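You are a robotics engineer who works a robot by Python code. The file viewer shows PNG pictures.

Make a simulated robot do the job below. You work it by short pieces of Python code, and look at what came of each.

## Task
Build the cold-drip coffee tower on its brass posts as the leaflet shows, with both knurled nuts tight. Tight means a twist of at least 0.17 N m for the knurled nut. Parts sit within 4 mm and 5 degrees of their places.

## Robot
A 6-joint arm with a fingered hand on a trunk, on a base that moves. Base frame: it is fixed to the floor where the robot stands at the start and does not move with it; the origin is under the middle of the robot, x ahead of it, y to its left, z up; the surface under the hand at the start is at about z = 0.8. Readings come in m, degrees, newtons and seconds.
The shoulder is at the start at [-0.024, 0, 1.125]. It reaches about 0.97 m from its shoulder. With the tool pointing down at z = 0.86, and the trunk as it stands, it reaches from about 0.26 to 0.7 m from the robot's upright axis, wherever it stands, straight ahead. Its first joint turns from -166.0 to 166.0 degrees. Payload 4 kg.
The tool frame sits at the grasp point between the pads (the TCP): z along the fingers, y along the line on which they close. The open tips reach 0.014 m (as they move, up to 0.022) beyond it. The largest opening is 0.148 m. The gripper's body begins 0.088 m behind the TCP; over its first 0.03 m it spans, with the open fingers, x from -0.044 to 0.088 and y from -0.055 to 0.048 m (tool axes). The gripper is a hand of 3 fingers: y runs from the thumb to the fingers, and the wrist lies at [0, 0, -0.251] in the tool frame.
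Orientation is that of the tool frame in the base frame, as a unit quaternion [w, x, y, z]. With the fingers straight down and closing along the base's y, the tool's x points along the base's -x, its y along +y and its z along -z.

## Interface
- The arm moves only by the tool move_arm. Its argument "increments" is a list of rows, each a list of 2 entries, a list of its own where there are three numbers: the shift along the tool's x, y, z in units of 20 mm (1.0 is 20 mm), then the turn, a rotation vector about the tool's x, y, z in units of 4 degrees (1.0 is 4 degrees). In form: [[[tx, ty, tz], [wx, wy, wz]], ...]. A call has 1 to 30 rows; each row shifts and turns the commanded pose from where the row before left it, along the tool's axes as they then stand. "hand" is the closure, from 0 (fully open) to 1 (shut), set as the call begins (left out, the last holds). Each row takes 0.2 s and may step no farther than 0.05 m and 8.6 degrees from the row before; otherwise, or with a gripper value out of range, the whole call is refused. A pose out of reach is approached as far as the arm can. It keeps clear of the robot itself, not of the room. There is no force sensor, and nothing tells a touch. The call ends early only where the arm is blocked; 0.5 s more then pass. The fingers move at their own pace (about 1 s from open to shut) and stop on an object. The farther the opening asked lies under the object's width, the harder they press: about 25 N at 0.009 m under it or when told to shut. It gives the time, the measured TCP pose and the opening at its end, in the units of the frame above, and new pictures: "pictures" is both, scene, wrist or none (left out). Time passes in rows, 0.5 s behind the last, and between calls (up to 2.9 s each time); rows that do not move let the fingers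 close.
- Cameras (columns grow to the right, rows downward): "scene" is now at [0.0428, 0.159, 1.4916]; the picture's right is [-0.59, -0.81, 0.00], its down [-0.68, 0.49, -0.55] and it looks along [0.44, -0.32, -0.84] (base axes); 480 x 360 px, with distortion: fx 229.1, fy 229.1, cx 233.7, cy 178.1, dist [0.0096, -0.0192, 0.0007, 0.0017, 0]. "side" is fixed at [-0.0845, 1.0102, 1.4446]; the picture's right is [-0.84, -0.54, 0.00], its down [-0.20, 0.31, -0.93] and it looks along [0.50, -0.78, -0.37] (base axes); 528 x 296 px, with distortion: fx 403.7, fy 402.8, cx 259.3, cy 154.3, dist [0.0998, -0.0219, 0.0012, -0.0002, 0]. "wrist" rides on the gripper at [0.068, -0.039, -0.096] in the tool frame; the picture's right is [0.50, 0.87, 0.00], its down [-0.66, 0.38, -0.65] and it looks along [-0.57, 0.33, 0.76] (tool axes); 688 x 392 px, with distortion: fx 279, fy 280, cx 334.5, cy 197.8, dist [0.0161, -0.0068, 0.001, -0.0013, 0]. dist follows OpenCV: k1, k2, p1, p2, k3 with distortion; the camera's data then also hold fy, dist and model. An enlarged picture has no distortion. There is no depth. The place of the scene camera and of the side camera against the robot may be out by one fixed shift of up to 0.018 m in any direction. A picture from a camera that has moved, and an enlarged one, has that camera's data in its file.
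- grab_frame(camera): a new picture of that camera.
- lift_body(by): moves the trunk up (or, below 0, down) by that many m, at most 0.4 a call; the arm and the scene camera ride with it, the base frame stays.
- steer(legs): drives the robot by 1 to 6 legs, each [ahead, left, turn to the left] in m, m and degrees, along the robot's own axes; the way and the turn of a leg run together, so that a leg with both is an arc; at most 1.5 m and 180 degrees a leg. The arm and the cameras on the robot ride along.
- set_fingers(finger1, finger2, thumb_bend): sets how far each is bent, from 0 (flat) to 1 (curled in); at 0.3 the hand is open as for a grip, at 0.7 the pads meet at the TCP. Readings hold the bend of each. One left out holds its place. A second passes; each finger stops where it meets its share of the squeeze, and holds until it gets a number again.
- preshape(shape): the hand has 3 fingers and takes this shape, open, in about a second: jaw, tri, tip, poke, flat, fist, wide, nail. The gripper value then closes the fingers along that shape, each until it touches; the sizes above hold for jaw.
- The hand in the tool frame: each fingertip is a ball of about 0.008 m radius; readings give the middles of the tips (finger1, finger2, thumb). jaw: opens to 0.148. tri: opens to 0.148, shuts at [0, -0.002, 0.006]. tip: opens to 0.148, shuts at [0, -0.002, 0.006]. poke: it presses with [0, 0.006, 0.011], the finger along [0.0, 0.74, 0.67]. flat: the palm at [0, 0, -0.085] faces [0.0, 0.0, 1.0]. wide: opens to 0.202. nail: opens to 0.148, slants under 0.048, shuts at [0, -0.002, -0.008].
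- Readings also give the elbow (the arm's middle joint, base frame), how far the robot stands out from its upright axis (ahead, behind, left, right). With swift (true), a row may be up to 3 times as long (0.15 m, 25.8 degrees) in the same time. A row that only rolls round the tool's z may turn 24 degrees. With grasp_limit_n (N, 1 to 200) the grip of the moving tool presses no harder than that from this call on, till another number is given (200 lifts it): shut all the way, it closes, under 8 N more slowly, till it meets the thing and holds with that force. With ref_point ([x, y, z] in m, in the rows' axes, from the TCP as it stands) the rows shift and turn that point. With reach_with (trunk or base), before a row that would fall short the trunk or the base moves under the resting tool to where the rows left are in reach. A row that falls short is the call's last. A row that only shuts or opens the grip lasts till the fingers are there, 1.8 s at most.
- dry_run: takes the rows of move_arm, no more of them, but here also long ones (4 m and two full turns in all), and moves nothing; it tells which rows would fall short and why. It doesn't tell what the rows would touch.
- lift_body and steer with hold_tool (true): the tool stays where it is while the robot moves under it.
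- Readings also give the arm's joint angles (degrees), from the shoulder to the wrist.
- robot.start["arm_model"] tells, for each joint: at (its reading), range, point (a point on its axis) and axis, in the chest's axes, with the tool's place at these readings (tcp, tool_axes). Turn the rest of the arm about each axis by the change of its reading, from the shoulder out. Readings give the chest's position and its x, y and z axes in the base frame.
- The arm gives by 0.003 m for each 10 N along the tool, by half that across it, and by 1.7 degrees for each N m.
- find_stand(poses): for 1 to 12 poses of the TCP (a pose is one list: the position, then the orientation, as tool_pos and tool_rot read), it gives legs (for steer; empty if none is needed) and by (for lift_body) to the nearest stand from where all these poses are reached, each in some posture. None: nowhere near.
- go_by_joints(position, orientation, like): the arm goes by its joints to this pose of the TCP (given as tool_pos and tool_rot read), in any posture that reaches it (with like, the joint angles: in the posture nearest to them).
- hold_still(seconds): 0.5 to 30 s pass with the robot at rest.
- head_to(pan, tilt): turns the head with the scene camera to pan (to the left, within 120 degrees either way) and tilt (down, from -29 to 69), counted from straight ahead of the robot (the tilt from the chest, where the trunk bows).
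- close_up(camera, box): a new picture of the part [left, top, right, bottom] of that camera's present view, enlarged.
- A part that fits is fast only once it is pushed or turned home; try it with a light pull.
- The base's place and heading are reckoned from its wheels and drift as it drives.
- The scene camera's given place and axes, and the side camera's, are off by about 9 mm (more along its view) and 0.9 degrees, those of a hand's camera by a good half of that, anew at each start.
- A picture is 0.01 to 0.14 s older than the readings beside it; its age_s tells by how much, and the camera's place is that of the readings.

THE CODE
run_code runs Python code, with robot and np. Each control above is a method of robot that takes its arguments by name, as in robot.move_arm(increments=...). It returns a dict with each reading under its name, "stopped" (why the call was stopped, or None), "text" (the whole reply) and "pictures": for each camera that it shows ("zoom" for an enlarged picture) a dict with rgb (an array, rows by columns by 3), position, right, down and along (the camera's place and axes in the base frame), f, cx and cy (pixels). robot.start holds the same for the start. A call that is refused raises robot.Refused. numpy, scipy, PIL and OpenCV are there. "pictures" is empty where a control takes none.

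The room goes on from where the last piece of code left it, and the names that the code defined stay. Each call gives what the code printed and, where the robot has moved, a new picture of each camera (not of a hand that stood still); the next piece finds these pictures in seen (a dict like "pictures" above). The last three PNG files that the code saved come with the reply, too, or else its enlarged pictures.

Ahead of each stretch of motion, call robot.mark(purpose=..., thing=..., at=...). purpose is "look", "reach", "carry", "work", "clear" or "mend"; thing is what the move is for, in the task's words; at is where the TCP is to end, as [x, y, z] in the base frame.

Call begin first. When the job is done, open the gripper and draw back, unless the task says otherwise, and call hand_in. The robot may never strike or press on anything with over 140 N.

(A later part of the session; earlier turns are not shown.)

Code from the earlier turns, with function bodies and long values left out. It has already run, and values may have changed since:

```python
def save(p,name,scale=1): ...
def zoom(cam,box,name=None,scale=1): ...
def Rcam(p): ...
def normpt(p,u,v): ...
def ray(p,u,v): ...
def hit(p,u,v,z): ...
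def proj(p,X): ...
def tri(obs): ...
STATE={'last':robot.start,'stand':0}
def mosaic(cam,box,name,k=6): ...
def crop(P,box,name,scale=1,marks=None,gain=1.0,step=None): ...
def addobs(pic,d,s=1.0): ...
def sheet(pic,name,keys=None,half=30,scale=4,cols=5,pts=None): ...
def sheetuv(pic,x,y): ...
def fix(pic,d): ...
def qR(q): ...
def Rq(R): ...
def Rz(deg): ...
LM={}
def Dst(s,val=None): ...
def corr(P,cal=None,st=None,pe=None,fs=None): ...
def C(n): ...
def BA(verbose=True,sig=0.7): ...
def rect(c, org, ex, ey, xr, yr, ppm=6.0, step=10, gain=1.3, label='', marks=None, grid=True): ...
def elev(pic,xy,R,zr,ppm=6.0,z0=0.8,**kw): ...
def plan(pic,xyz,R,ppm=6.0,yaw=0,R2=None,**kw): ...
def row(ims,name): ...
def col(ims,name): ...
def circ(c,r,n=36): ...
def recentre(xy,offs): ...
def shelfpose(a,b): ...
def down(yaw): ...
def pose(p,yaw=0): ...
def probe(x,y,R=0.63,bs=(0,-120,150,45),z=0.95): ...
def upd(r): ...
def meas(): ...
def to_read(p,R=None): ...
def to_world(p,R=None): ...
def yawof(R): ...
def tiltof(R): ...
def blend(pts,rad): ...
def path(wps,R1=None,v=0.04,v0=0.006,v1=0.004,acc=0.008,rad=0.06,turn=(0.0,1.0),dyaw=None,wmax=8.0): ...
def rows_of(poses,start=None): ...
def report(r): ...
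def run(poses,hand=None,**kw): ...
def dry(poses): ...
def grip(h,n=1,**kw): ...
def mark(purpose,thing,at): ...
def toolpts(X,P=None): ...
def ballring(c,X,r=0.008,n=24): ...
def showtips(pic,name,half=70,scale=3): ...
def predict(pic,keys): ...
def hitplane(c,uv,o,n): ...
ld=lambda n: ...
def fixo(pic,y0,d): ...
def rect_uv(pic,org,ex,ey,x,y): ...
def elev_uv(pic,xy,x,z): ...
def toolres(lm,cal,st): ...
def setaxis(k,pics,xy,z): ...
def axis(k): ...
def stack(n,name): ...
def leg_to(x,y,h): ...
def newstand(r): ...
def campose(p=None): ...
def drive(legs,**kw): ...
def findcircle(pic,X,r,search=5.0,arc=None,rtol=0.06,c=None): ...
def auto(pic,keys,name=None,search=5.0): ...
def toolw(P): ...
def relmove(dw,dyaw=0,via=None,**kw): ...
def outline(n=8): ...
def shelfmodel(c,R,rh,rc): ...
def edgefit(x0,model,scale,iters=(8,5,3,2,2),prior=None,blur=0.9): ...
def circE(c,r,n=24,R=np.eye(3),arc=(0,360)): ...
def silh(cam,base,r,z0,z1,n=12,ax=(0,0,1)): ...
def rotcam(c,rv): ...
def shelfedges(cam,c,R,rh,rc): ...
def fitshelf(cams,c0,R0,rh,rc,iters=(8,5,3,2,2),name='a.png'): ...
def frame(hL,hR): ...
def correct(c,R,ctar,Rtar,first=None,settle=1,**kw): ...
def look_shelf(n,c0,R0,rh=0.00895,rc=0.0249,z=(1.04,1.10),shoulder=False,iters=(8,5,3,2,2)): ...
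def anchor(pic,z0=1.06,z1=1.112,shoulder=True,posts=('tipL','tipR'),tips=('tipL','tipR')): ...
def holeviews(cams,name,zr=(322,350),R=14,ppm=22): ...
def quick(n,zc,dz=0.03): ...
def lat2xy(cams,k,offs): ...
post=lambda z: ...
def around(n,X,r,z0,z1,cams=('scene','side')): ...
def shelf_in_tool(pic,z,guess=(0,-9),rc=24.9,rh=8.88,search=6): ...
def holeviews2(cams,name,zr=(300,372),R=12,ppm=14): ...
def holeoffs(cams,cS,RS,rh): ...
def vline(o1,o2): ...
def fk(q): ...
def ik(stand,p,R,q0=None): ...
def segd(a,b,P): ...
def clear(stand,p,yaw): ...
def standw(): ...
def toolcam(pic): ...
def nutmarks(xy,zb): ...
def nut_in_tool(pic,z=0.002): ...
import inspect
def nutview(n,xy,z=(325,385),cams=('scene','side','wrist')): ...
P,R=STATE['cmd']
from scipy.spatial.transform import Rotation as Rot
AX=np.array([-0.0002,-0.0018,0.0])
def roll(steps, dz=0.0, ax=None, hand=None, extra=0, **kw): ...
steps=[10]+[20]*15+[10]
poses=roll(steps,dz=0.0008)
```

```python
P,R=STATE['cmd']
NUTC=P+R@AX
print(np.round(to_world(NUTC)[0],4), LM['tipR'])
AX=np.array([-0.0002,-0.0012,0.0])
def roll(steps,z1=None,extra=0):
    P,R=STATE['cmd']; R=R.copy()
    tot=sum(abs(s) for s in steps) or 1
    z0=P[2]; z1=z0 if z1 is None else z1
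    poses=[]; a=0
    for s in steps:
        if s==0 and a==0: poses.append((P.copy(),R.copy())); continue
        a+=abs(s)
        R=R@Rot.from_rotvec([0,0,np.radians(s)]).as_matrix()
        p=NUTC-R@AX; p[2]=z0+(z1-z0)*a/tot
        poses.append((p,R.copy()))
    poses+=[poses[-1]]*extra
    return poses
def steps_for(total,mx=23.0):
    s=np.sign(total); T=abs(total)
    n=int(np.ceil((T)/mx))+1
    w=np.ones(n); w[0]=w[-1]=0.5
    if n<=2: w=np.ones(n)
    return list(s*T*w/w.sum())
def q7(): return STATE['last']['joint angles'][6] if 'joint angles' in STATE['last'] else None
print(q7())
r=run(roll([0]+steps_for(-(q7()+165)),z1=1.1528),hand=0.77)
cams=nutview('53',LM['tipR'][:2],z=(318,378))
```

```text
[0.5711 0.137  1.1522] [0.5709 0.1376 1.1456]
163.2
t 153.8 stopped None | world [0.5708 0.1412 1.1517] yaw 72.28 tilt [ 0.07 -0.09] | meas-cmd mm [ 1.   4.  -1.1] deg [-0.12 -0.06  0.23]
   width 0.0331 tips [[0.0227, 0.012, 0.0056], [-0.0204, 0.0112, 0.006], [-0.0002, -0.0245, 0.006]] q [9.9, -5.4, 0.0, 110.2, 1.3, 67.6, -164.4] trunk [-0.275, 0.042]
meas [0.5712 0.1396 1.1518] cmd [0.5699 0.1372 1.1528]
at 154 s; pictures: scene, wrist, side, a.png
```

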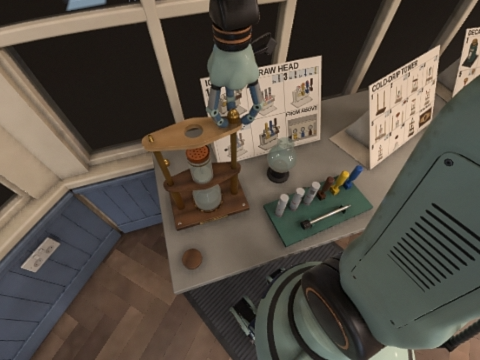

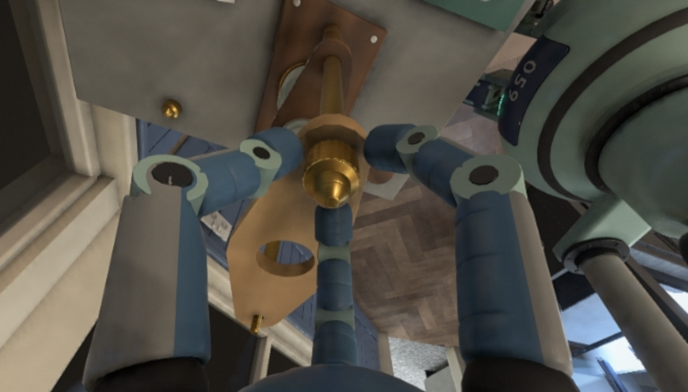

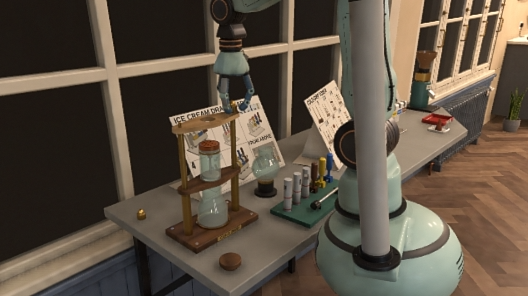

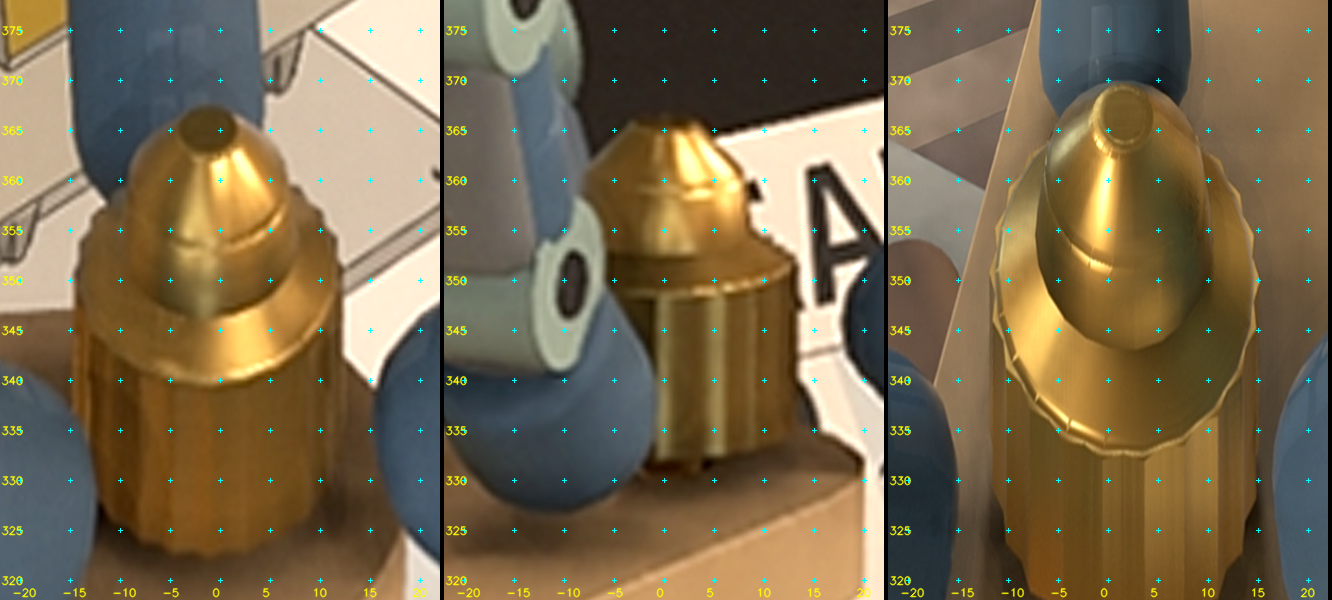

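```python
def stroke(z1,deg=None,limit=None):
    deg=(165-q7()) if deg is None else deg
    kw={} if limit is None else dict(grasp_limit_n=limit)
    return run(roll([0]+steps_for(deg),z1=z1),hand=1.0,**kw)
def back(z1=None,to=-165):
    return run(roll([0]+steps_for(to-q7()),z1=z1),hand=0.77)
stroke(1.1518)
back(1.1518)
cams=nutview('54',LM['tipR'][:2],z=(318,378))
```

```text
t 158.3 stopped None | world [0.5697 0.1385 1.1489] yaw 102.51 tilt [0.14 0.18] | meas-cmd mm [-0.2  2.  -2.9] deg [ 0.15 -0.14 -0.14]
   width 0.0225 tips [[0.0144, 0.0082, 0.007], [-0.0151, 0.0081, 0.0052], [0.001, -0.0193, 0.0046]] q [10.3, -5.4, 0.0, 110.6, 1.6, 67.1, 164.9] trunk [-0.275, 0.042]
t 162.9 stopped None | world [0.5698 0.1387 1.1487] yaw 72.60 tilt [0.25 0.04] | meas-cmd mm [-0.   1.5 -3.1] deg [ 0.01 -0.25  0.05]
   width 0.0352 tips [[0.0216, 0.0122, 0.0061], [-0.0207, 0.0117, 0.0061], [0.0003, -0.0246, 0.006]] q [10.2, -5.4, 0.0, 110.6, 1.5, 67.1, -165.1] trunk [-0.275, 0.042]
meas [0.5708 0.1374 1.1498] cmd [0.5699 0.1371 1.1518]
at 163 s; pictures: scene, wrist, side, a.png
```

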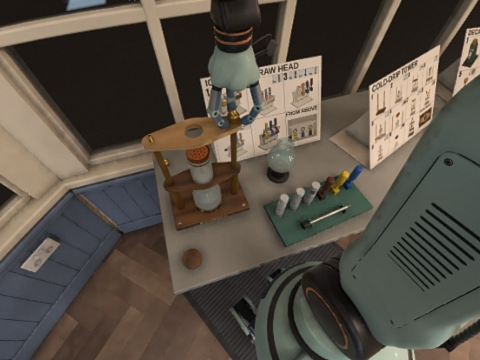

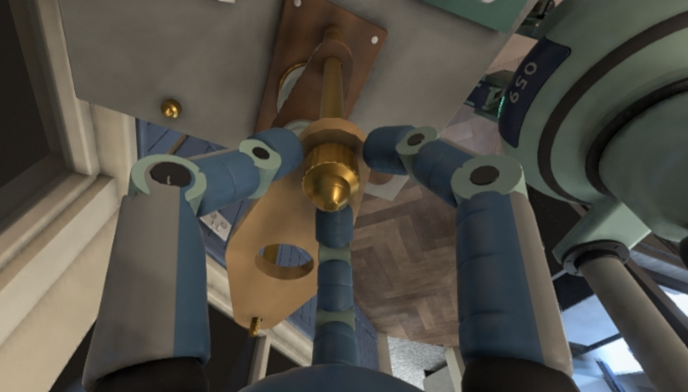

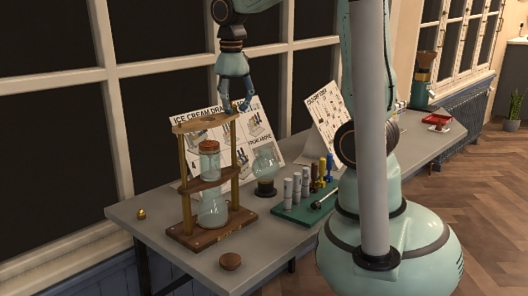

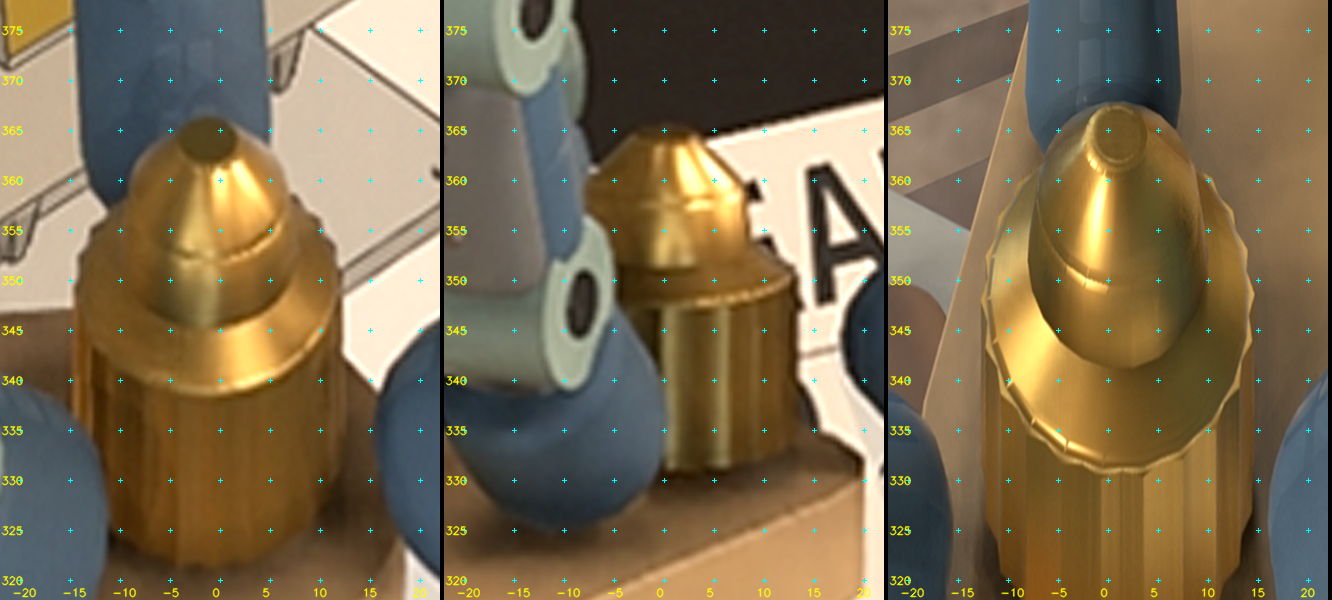

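```python
stroke(1.1512)
back(1.1515)
cams=nutview('55',LM['tipR'][:2],z=(318,378))
```

```text
t 167.2 stopped None | world [0.5708 0.1382 1.1482] yaw 102.28 tilt [0.05 0.25] | meas-cmd mm [ 0.9  1.7 -3. ] deg [ 0.22 -0.05 -0.18]
   width 0.0237 tips [[0.0154, 0.008, 0.005], [-0.0167, 0.01, 0.0053], [-0.0004, -0.0188, 0.0058]] q [10.3, -5.1, 0.0, 110.5, 1.7, 67.1, 165.1] trunk [-0.275, 0.042]
t 171.6 stopped None | world [0.5705 0.1391 1.1513] yaw 72.70 tilt [-0.14  0.18] | meas-cmd mm [ 0.7  1.9 -0.2] deg [0.15 0.14 0.14]
   width 0.0335 tips [[0.0207, 0.0124, 0.0071], [-0.0212, 0.0133, 0.0058], [-0.0004, -0.0252, 0.0065]] q [10.2, -5.2, 0.0, 110.3, 1.7, 67.5, -165.3] trunk [-0.275, 0.042]
meas [0.5704 0.139  1.1499] cmd [0.5699 0.1371 1.1515]
at 172 s; pictures: scene, wrist, side, a.png
```

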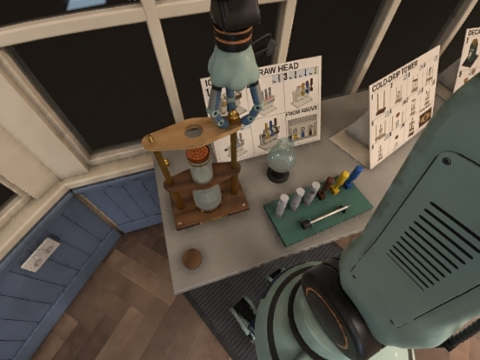

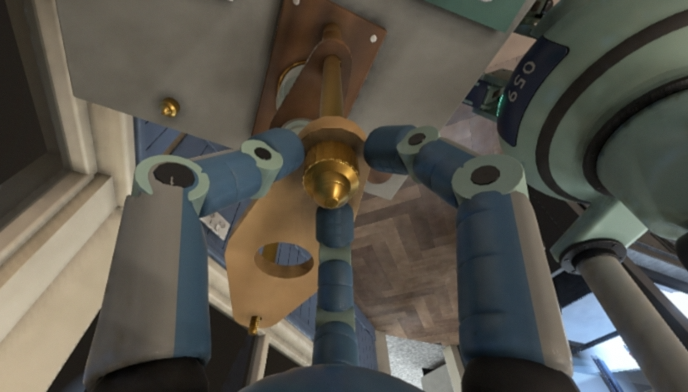

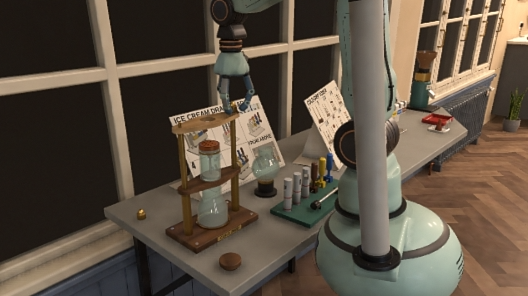

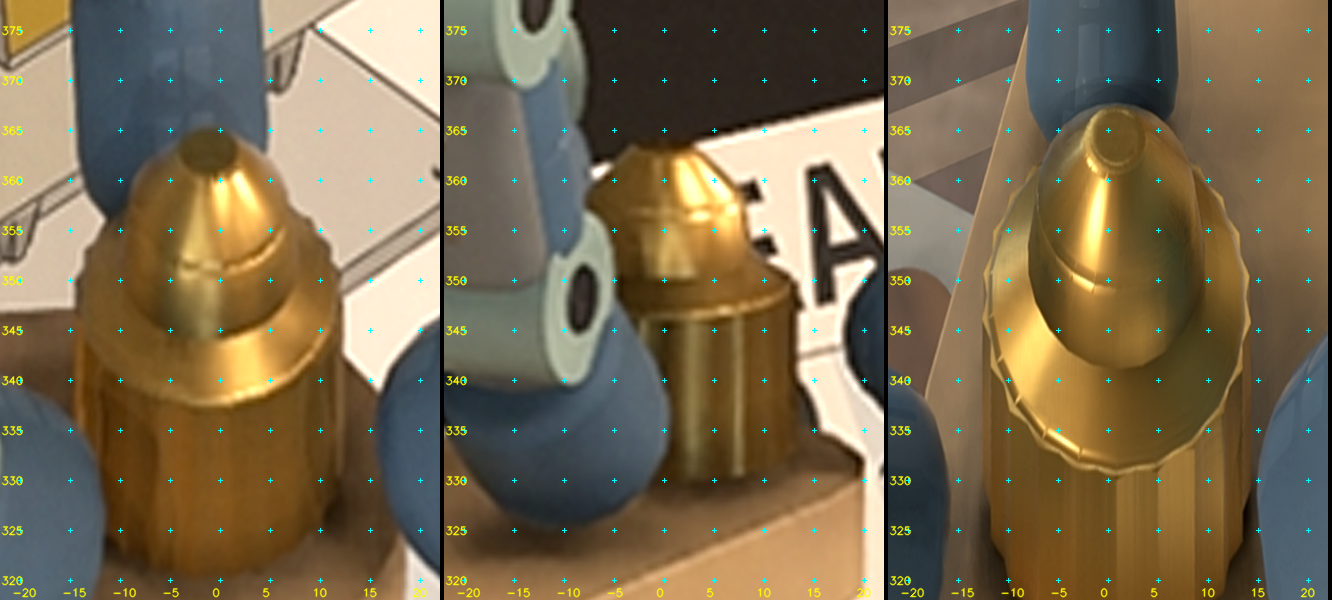

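```python
import cv2
def wristnut(name):
    o=robot.close_up(camera='wrist',box=[273,135,388,215])
    z=o['pictures']['zoom']; WN[name]=z
    return z['rgb']
WN={}
def towerpic(name):
    o=robot.close_up(camera='scene',box=[135,100,255,235])
    TP[name]=o['pictures']['zoom']['rgb']; return TP[name]
TP={}
towerpic('a')
run(roll([0]+steps_for(20,10),z1=1.1515),hand=1.0)
a=wristnut('s4a')
run(roll(steps_for(240),z1=1.1508))
b=wristnut('s4b'); towerpic('b')
col([row([a,b]),row([TP['a'],TP['b']])],'a.png')
```

```text
t 173.2 stopped None | world [0.5714 0.14   1.1493] yaw 52.63 tilt [0.15 0.2 ] | meas-cmd mm [ 1.4  2.4 -2.2] deg [ 0.17 -0.15  0.07]
   width 0.023 tips [[0.0152, 0.0083, 0.0055], [-0.016, 0.0098, 0.0063], [0.0007, -0.0189, 0.0065]] q [10.1, -5.3, 0.0, 110.5, 1.7, 67.2, -144.9] trunk [-0.275, 0.042]
t 176.0 stopped None | world [0.5723 0.1385 1.1486] yaw 172.28 tilt [-0.21  0.24] | meas-cmd mm [ 1.2  2.7 -2.2] deg [ 0.21  0.22 -0.28]
   width 0.0222 tips [[0.0152, 0.0083, 0.0055], [-0.0161, 0.0083, 0.0056], [0.0007, -0.0189, 0.0065]] q [10.5, -4.9, 0.0, 110.1, 1.7, 67.5, 95.0] trunk [-0.275, 0.042]
Traceback (most recent call last):
  File "code118", line 16, in <module>
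    col([row([a,b]),row([TP['a'],TP['b']])],'a.png')
         ~~~^^^^^^^
TypeError: row() missing 1 required positional argument: 'name'
at 176 s; pictures: scene, wrist, side, 925_zoom.png, 927_zoom.png, 928_zoom.png
```

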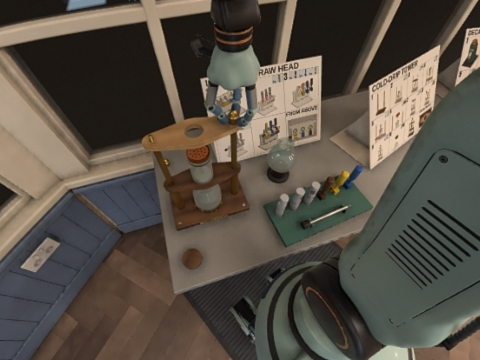

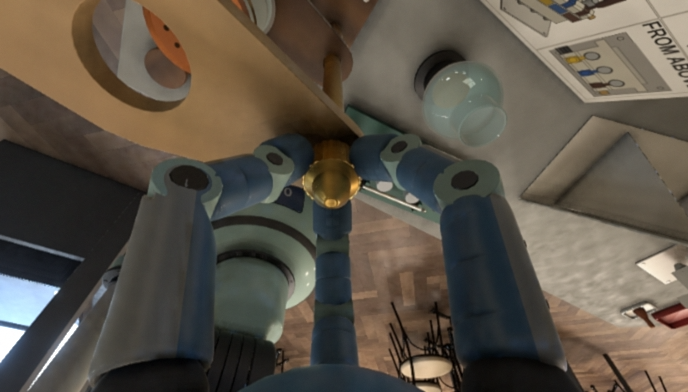

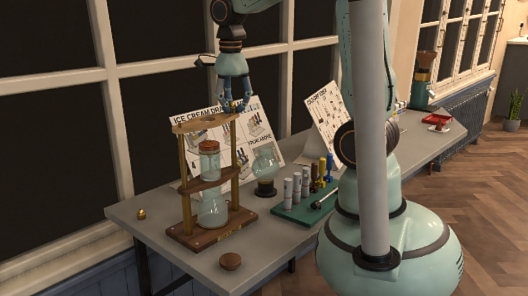

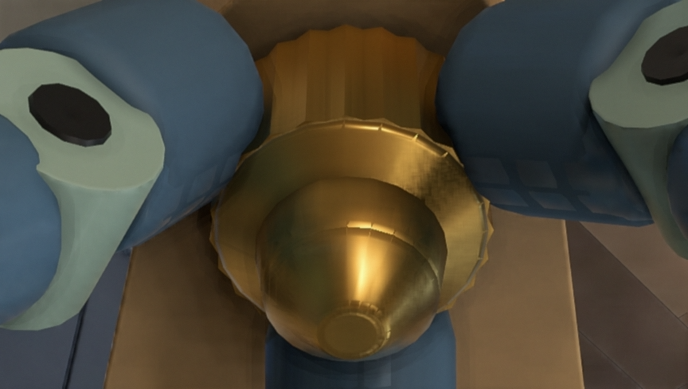

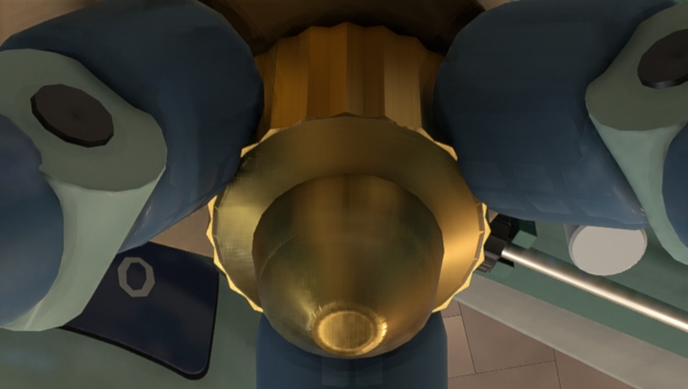

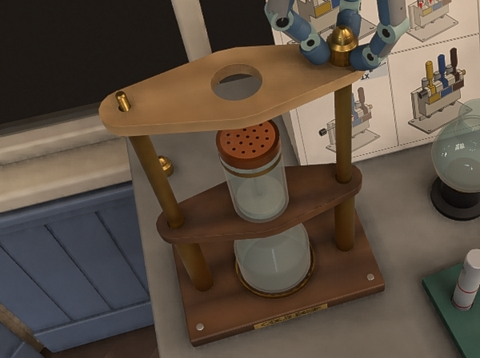

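```python
run(roll(steps_for(165-q7(),18),z1=1.1506))
c=wristnut('s4c'); towerpic('c')
def gridim(rows,name):
    from PIL import Image
    W=max(sum(i.shape[1] for i in r) for r in rows); H=sum(max(i.shape[0] for i in r) for r in rows)
    o=np.zeros((H,W,3),np.uint8); y=0
    for r in rows:
        x=0
        for i in r: o[y:y+i.shape[0],x:x+i.shape[1]]=i; x+=i.shape[1]
        y+=max(i.shape[0] for i in r)
    Image.fromarray(o).save(name)
gridim([[b,c],[TP['a'],TP['c']]],'a.png')
```

```text
t 177.3 stopped None | world [0.5708 0.1395 1.1478] yaw 102.28 tilt [0.3 0.2] | meas-cmd mm [ 0.9  3.  -2.8] deg [ 0.16 -0.3  -0.28]
   width 0.0222 tips [[0.0152, 0.0083, 0.0055], [-0.0168, 0.0085, 0.0059], [0.0007, -0.0189, 0.0065]] q [10.3, -5.3, 0.0, 110.6, 1.7, 67.0, 165.2] trunk [-0.275, 0.042]
at 177 s; pictures: scene, wrist, side, a.png
```

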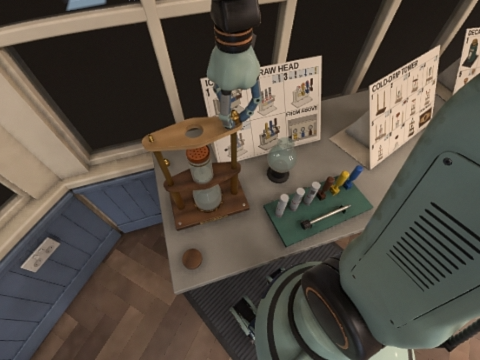

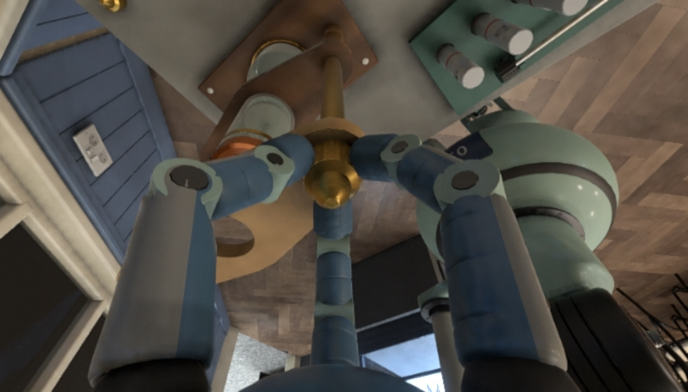

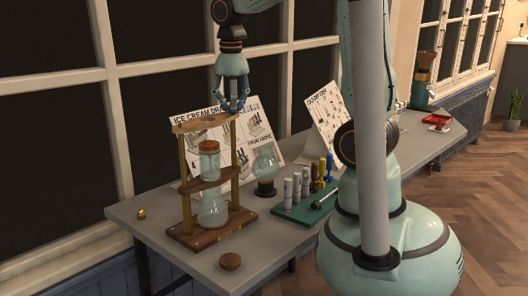

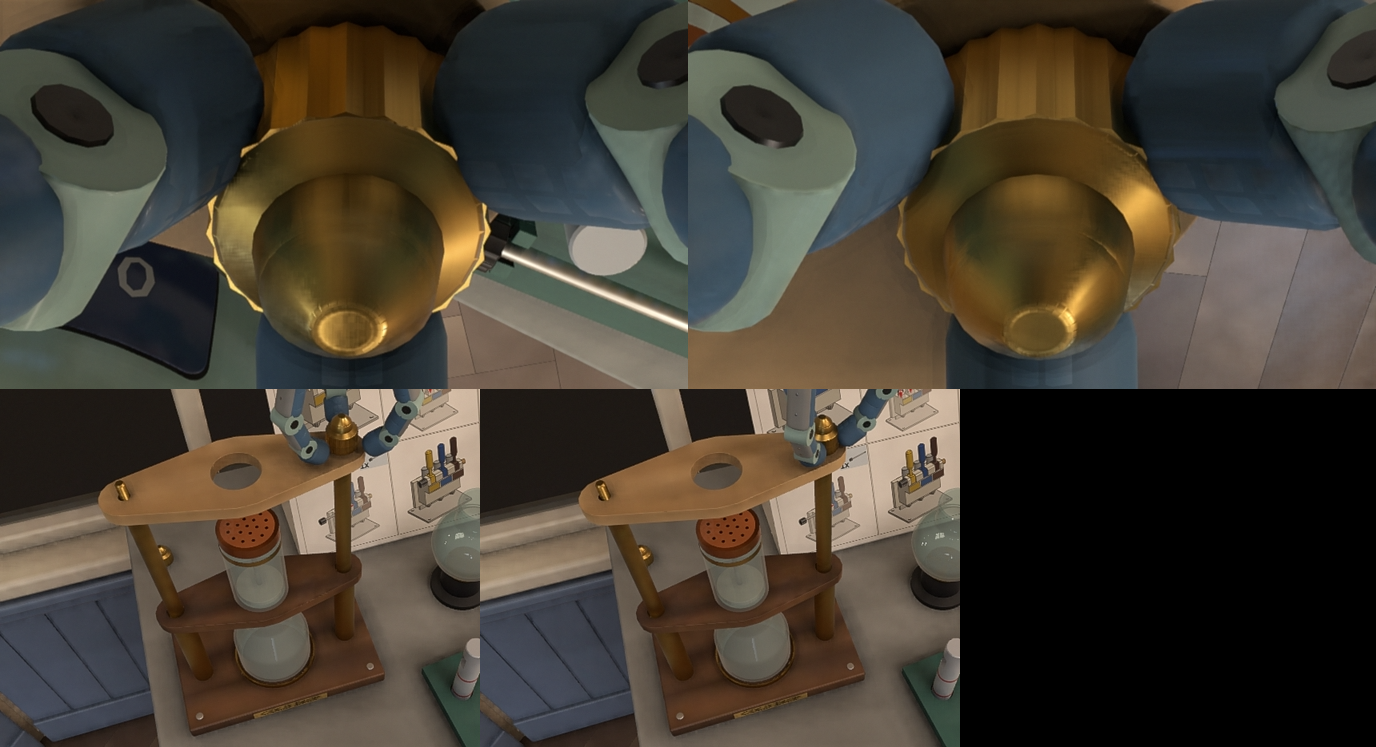

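```python
back(1.1515)
cams=nutview('56',LM['tipR'][:2],z=(315,375))
```

```text
t 181.8 stopped None | world [0.5689 0.1396 1.1492] yaw 73.02 tilt [0.12 0.23] | meas-cmd mm [-0.9  2.4 -2.3] deg [ 0.2  -0.11  0.26]
   width 0.0333 tips [[0.0207, 0.0121, 0.0054], [-0.0216, 0.0117, 0.0057], [-0.0004, -0.0254, 0.0058]] q [10.1, -5.3, 0.0, 110.5, 1.6, 67.3, -165.5] trunk [-0.275, 0.042]
meas [0.5701 0.1394 1.1497] cmd [0.5699 0.1371 1.1515]
at 182 s; pictures: scene, wrist, side, a.png
```

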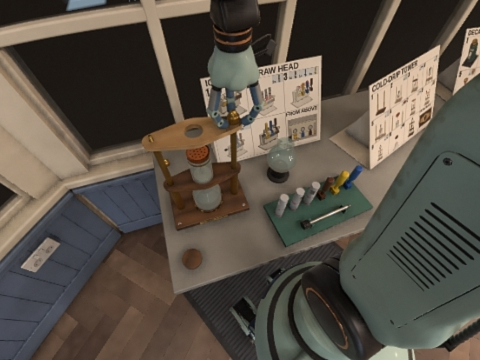

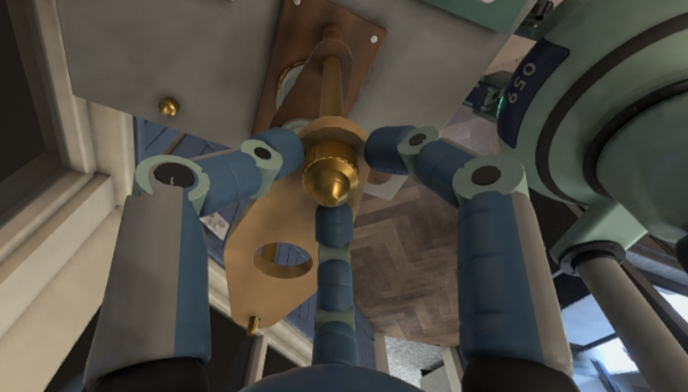

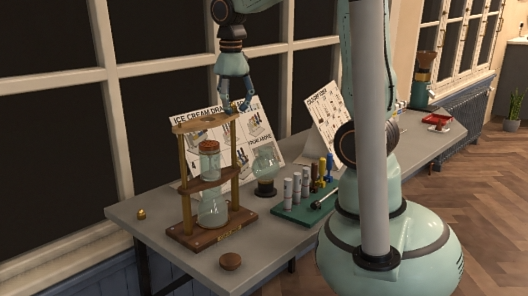

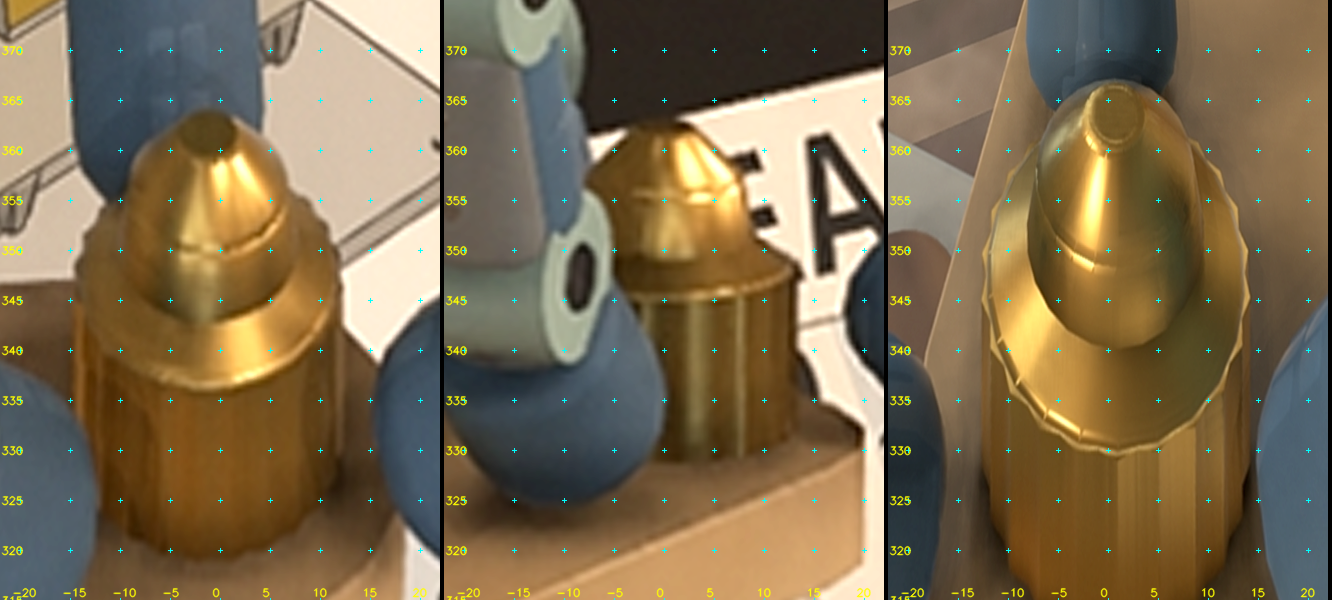

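```python
run(roll([0]+steps_for(12,8),z1=1.1513),hand=1.0,grasp_limit_n=25)
a=wristnut('s5a')
run(roll(steps_for(100,20),z1=1.151))
b=wristnut('s5b'); towerpic('d')
gridim([[a,b],[TP['c'],TP['d']]],'a.png')
```

```text
t 183.8 stopped None | world [0.5717 0.141  1.149 ] yaw 60.84 tilt [0.26 0.02] | meas-cmd mm [ 1.8  3.6 -2.3] deg [-0.02 -0.25  0.08]
   width 0.0204 tips [[0.0149, 0.0092, 0.0051], [-0.0149, 0.0103, 0.0066], [-0.0007, -0.0178, 0.0072]] q [10.1, -5.2, 0.0, 110.5, 1.6, 67.1, -153.2] trunk [-0.275, 0.042]
t 185.8 stopped None | world [0.5722 0.1401 1.1484] yaw -39.35 tilt [ 0.03 -0.25] | meas-cmd mm [ 0.6  2.1 -2.6] deg [-0.29 -0.03 -0.1 ]
   width 0.0206 tips [[0.0143, 0.0087, 0.0052], [-0.0141, 0.0089, 0.005], [-0.0007, -0.0178, 0.0072]] q [9.7, -5.0, 0.0, 110.3, 1.1, 67.2, -52.6] trunk [-0.275, 0.042]
at 186 s; pictures: scene, wrist, side, a.png
```

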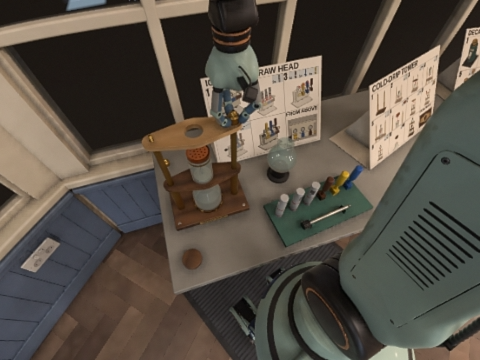

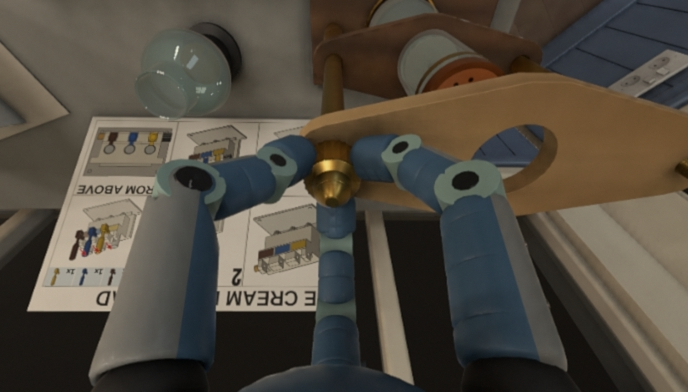

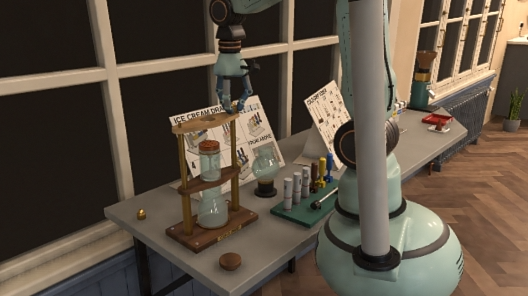

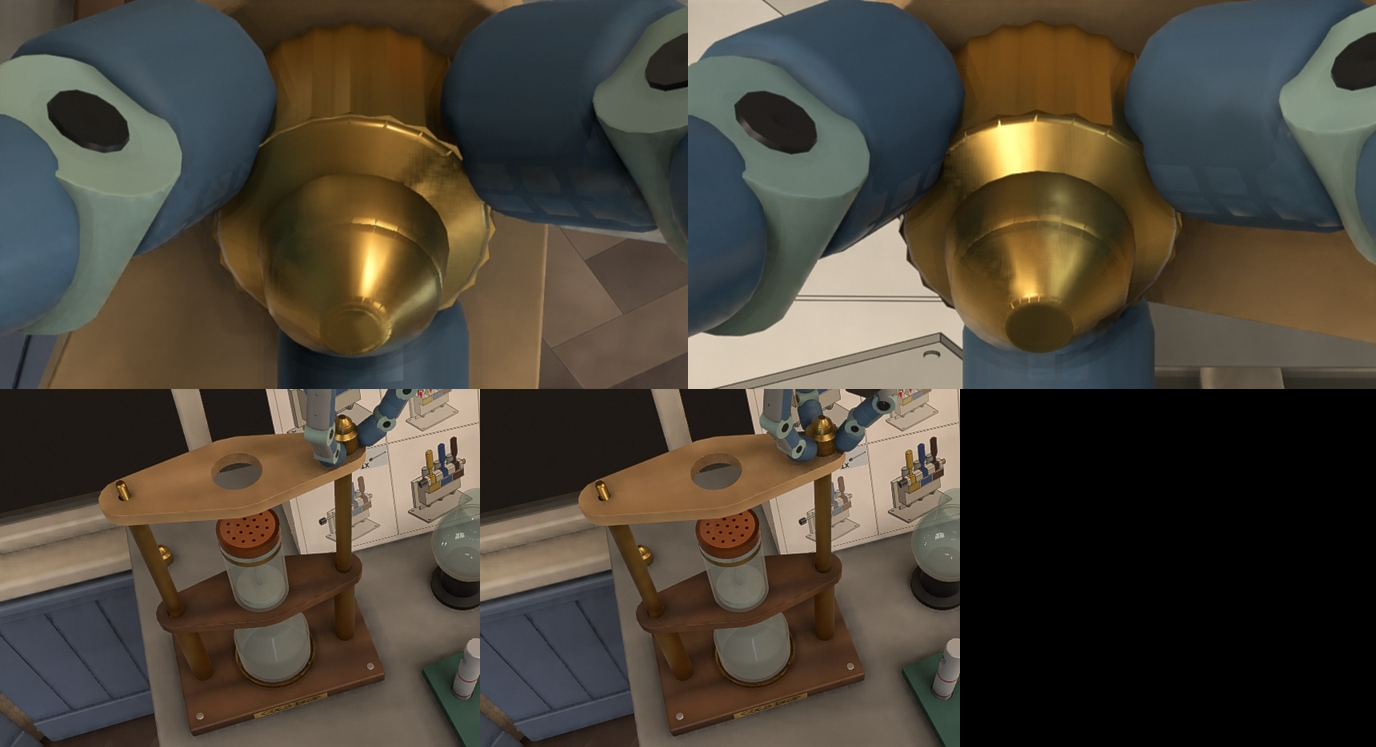

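```python
run(roll(steps_for(45,10),z1=1.151))
c=wristnut('s5c'); towerpic('e')
gridim([[b,c],[TP['d'],TP['e']]],'a.png'); print(TP['d'].shape)
```

```text
t 187.4 stopped None | world [0.5727 0.1395 1.1487] yaw -84.47 tilt [ 0.01 -0.16] | meas-cmd mm [ 0.5  2.2 -2.3] deg [-0.19 -0.   -0.23]
   width 0.0204 tips [[0.015, 0.0082, 0.0051], [-0.0141, 0.0089, 0.005], [-0.0007, -0.0178, 0.0072]] q [10.0, -4.8, 0.0, 110.1, 1.3, 67.4, -7.8] trunk [-0.275, 0.042]
(358, 480, 3)
at 187 s; pictures: scene, wrist, side, a.png
```

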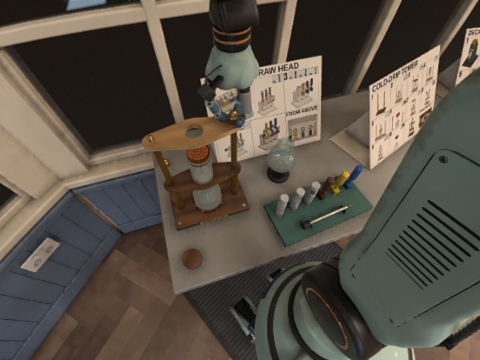

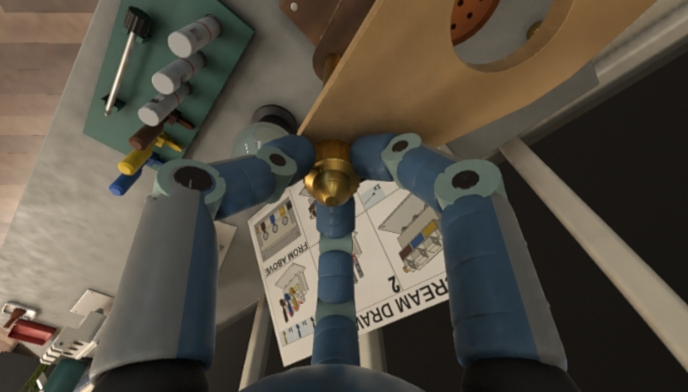

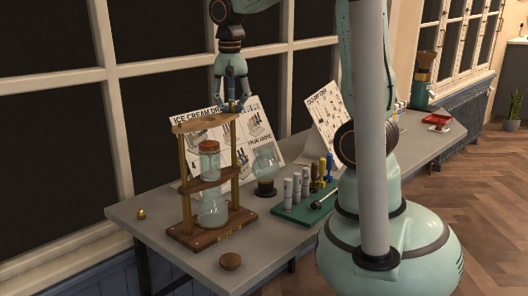

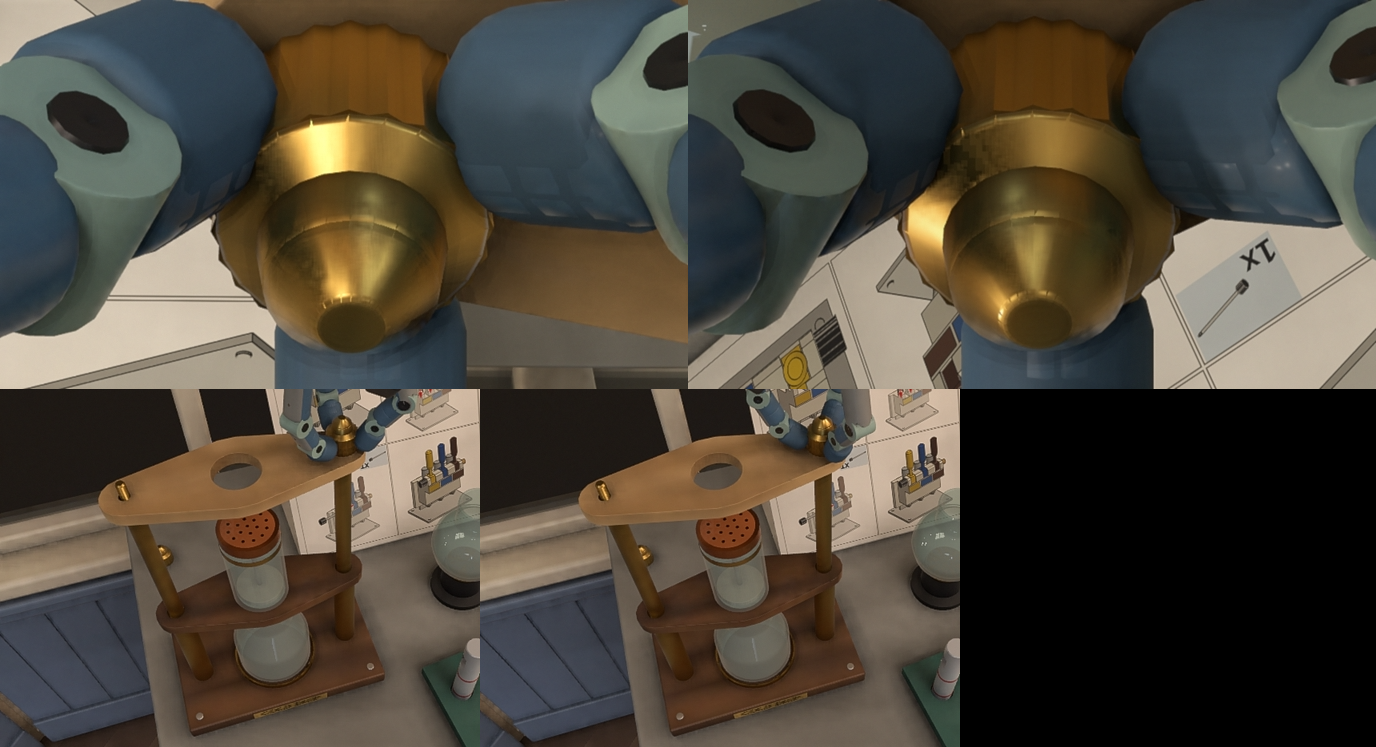

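```python
run(roll(steps_for(37.5,10),z1=1.151))
d=wristnut('s5d'); towerpic('f')
gridim([[c,d],[TP['e'],TP['f']]],'a.png')
def yawerr():
    P,R=campose(); Rc=STATE['cmd'][1]
    return np.round(np.degrees(Rot.from_matrix(Rc.T@R).as_rotvec()),2)
print(yawerr())
```

```text
t 188.8 stopped None | world [0.573  0.1385 1.1482] yaw -121.68 tilt [-0.21  0.14] | meas-cmd mm [ 0.8  2.  -2.8] deg [0.11 0.22 0.06]
   width 0.0204 tips [[0.016, 0.0071, 0.0054], [-0.0132, 0.0093, 0.005], [-0.0001, -0.0197, 0.0063]] q [10.4, -4.8, 0.0, 110.0, 1.6, 67.5, 29.0] trunk [-0.275, 0.042]
[0.14 0.01 0.03]
at 189 s; pictures: scene, wrist, side, a.png
```

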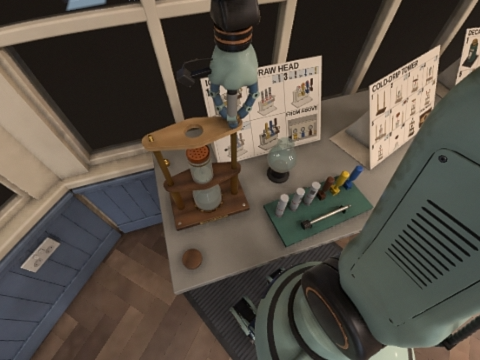

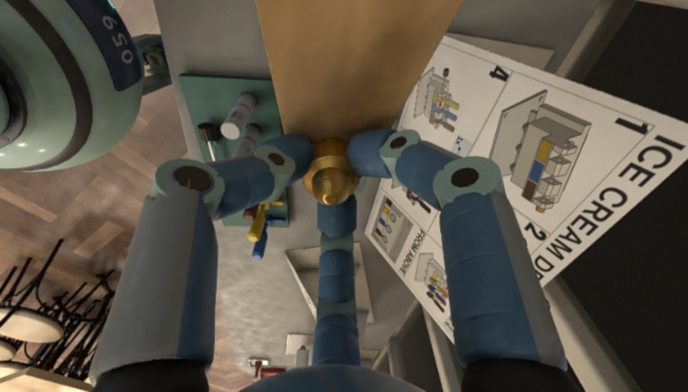

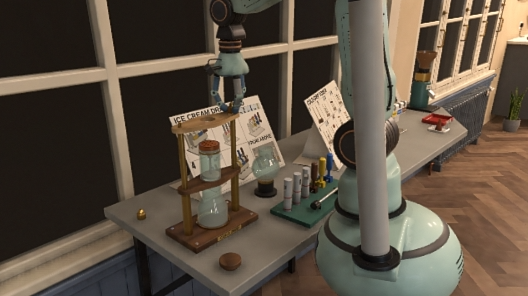

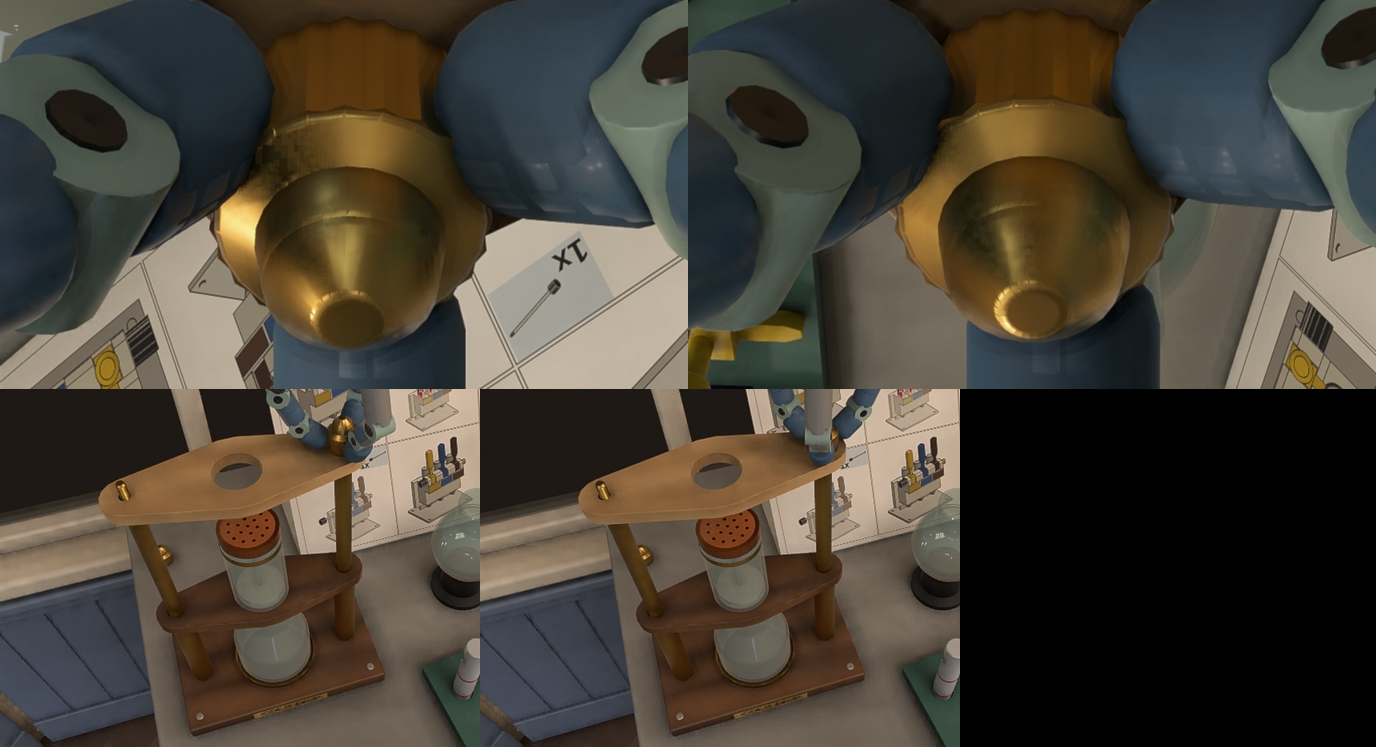

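```python
run(roll(steps_for(20,6),z1=1.151))
e=wristnut('s5e'); towerpic('g')
gridim([[d,e],[TP['f'],TP['g']]],'a.png')
print(yawerr())
```

```text
t 190.1 stopped None | world [0.5718 0.1367 1.148 ] yaw -141.04 tilt [-0.11 -0.04] | meas-cmd mm [-0.1  0.5 -3. ] deg [-0.07  0.11  0.7 ]
   width 0.0204 tips [[0.016, 0.0071, 0.0054], [-0.0127, 0.0086, 0.0048], [-0.0001, -0.0197, 0.0063]] q [10.4, -4.8, 0.0, 110.1, 1.5, 67.3, 48.4] trunk [-0.275, 0.042]
[-0.01 -0.07 -0.6 ]
at 190 s; pictures: scene, wrist, side, a.png
```

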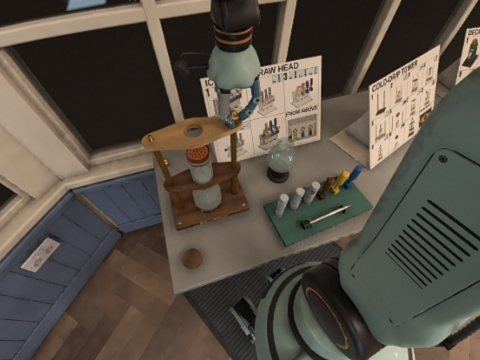

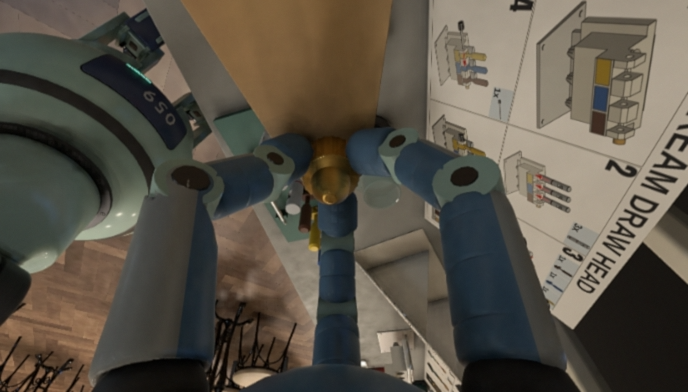

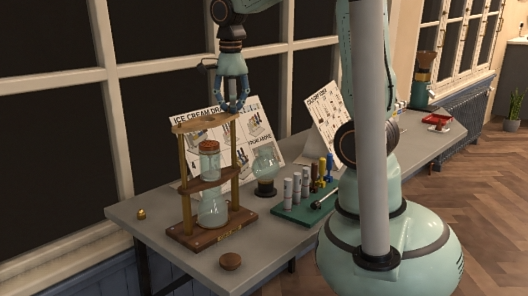

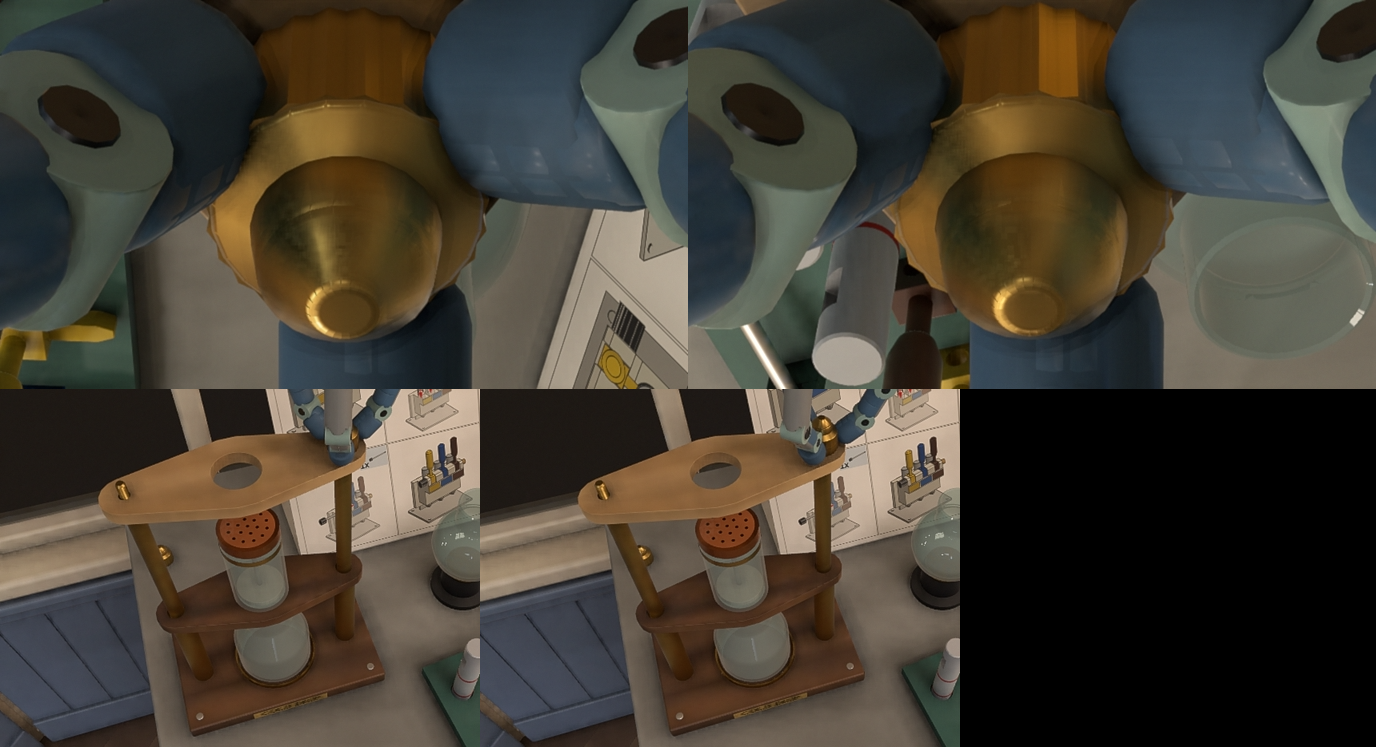

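```python
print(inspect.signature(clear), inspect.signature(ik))
cs=around('57',LM['nut1'][:2],0.03,0.795,0.84,cams=('scene','side'))
row([elev(c,LM['nut1'][:2],30,(-10,45),ppm=8,step=5) for c in cs],'a.png')
st=standw(); print(st)
for p in [(0.571,0.138,1.20),(0.68,0.215,1.21),(0.76,0.27,1.15),(0.80,0.295,1.05),(0.807,0.302,0.95),(0.807,0.302,0.87),(0.807,0.302,0.8175)]:
    try: print(p,clear(st,np.array(p),20))
    except Exception as e: print('err',e); break
```

```text
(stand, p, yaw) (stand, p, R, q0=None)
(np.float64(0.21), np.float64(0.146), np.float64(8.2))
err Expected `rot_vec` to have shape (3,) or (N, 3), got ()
at 190 s; pictures: a.png
```

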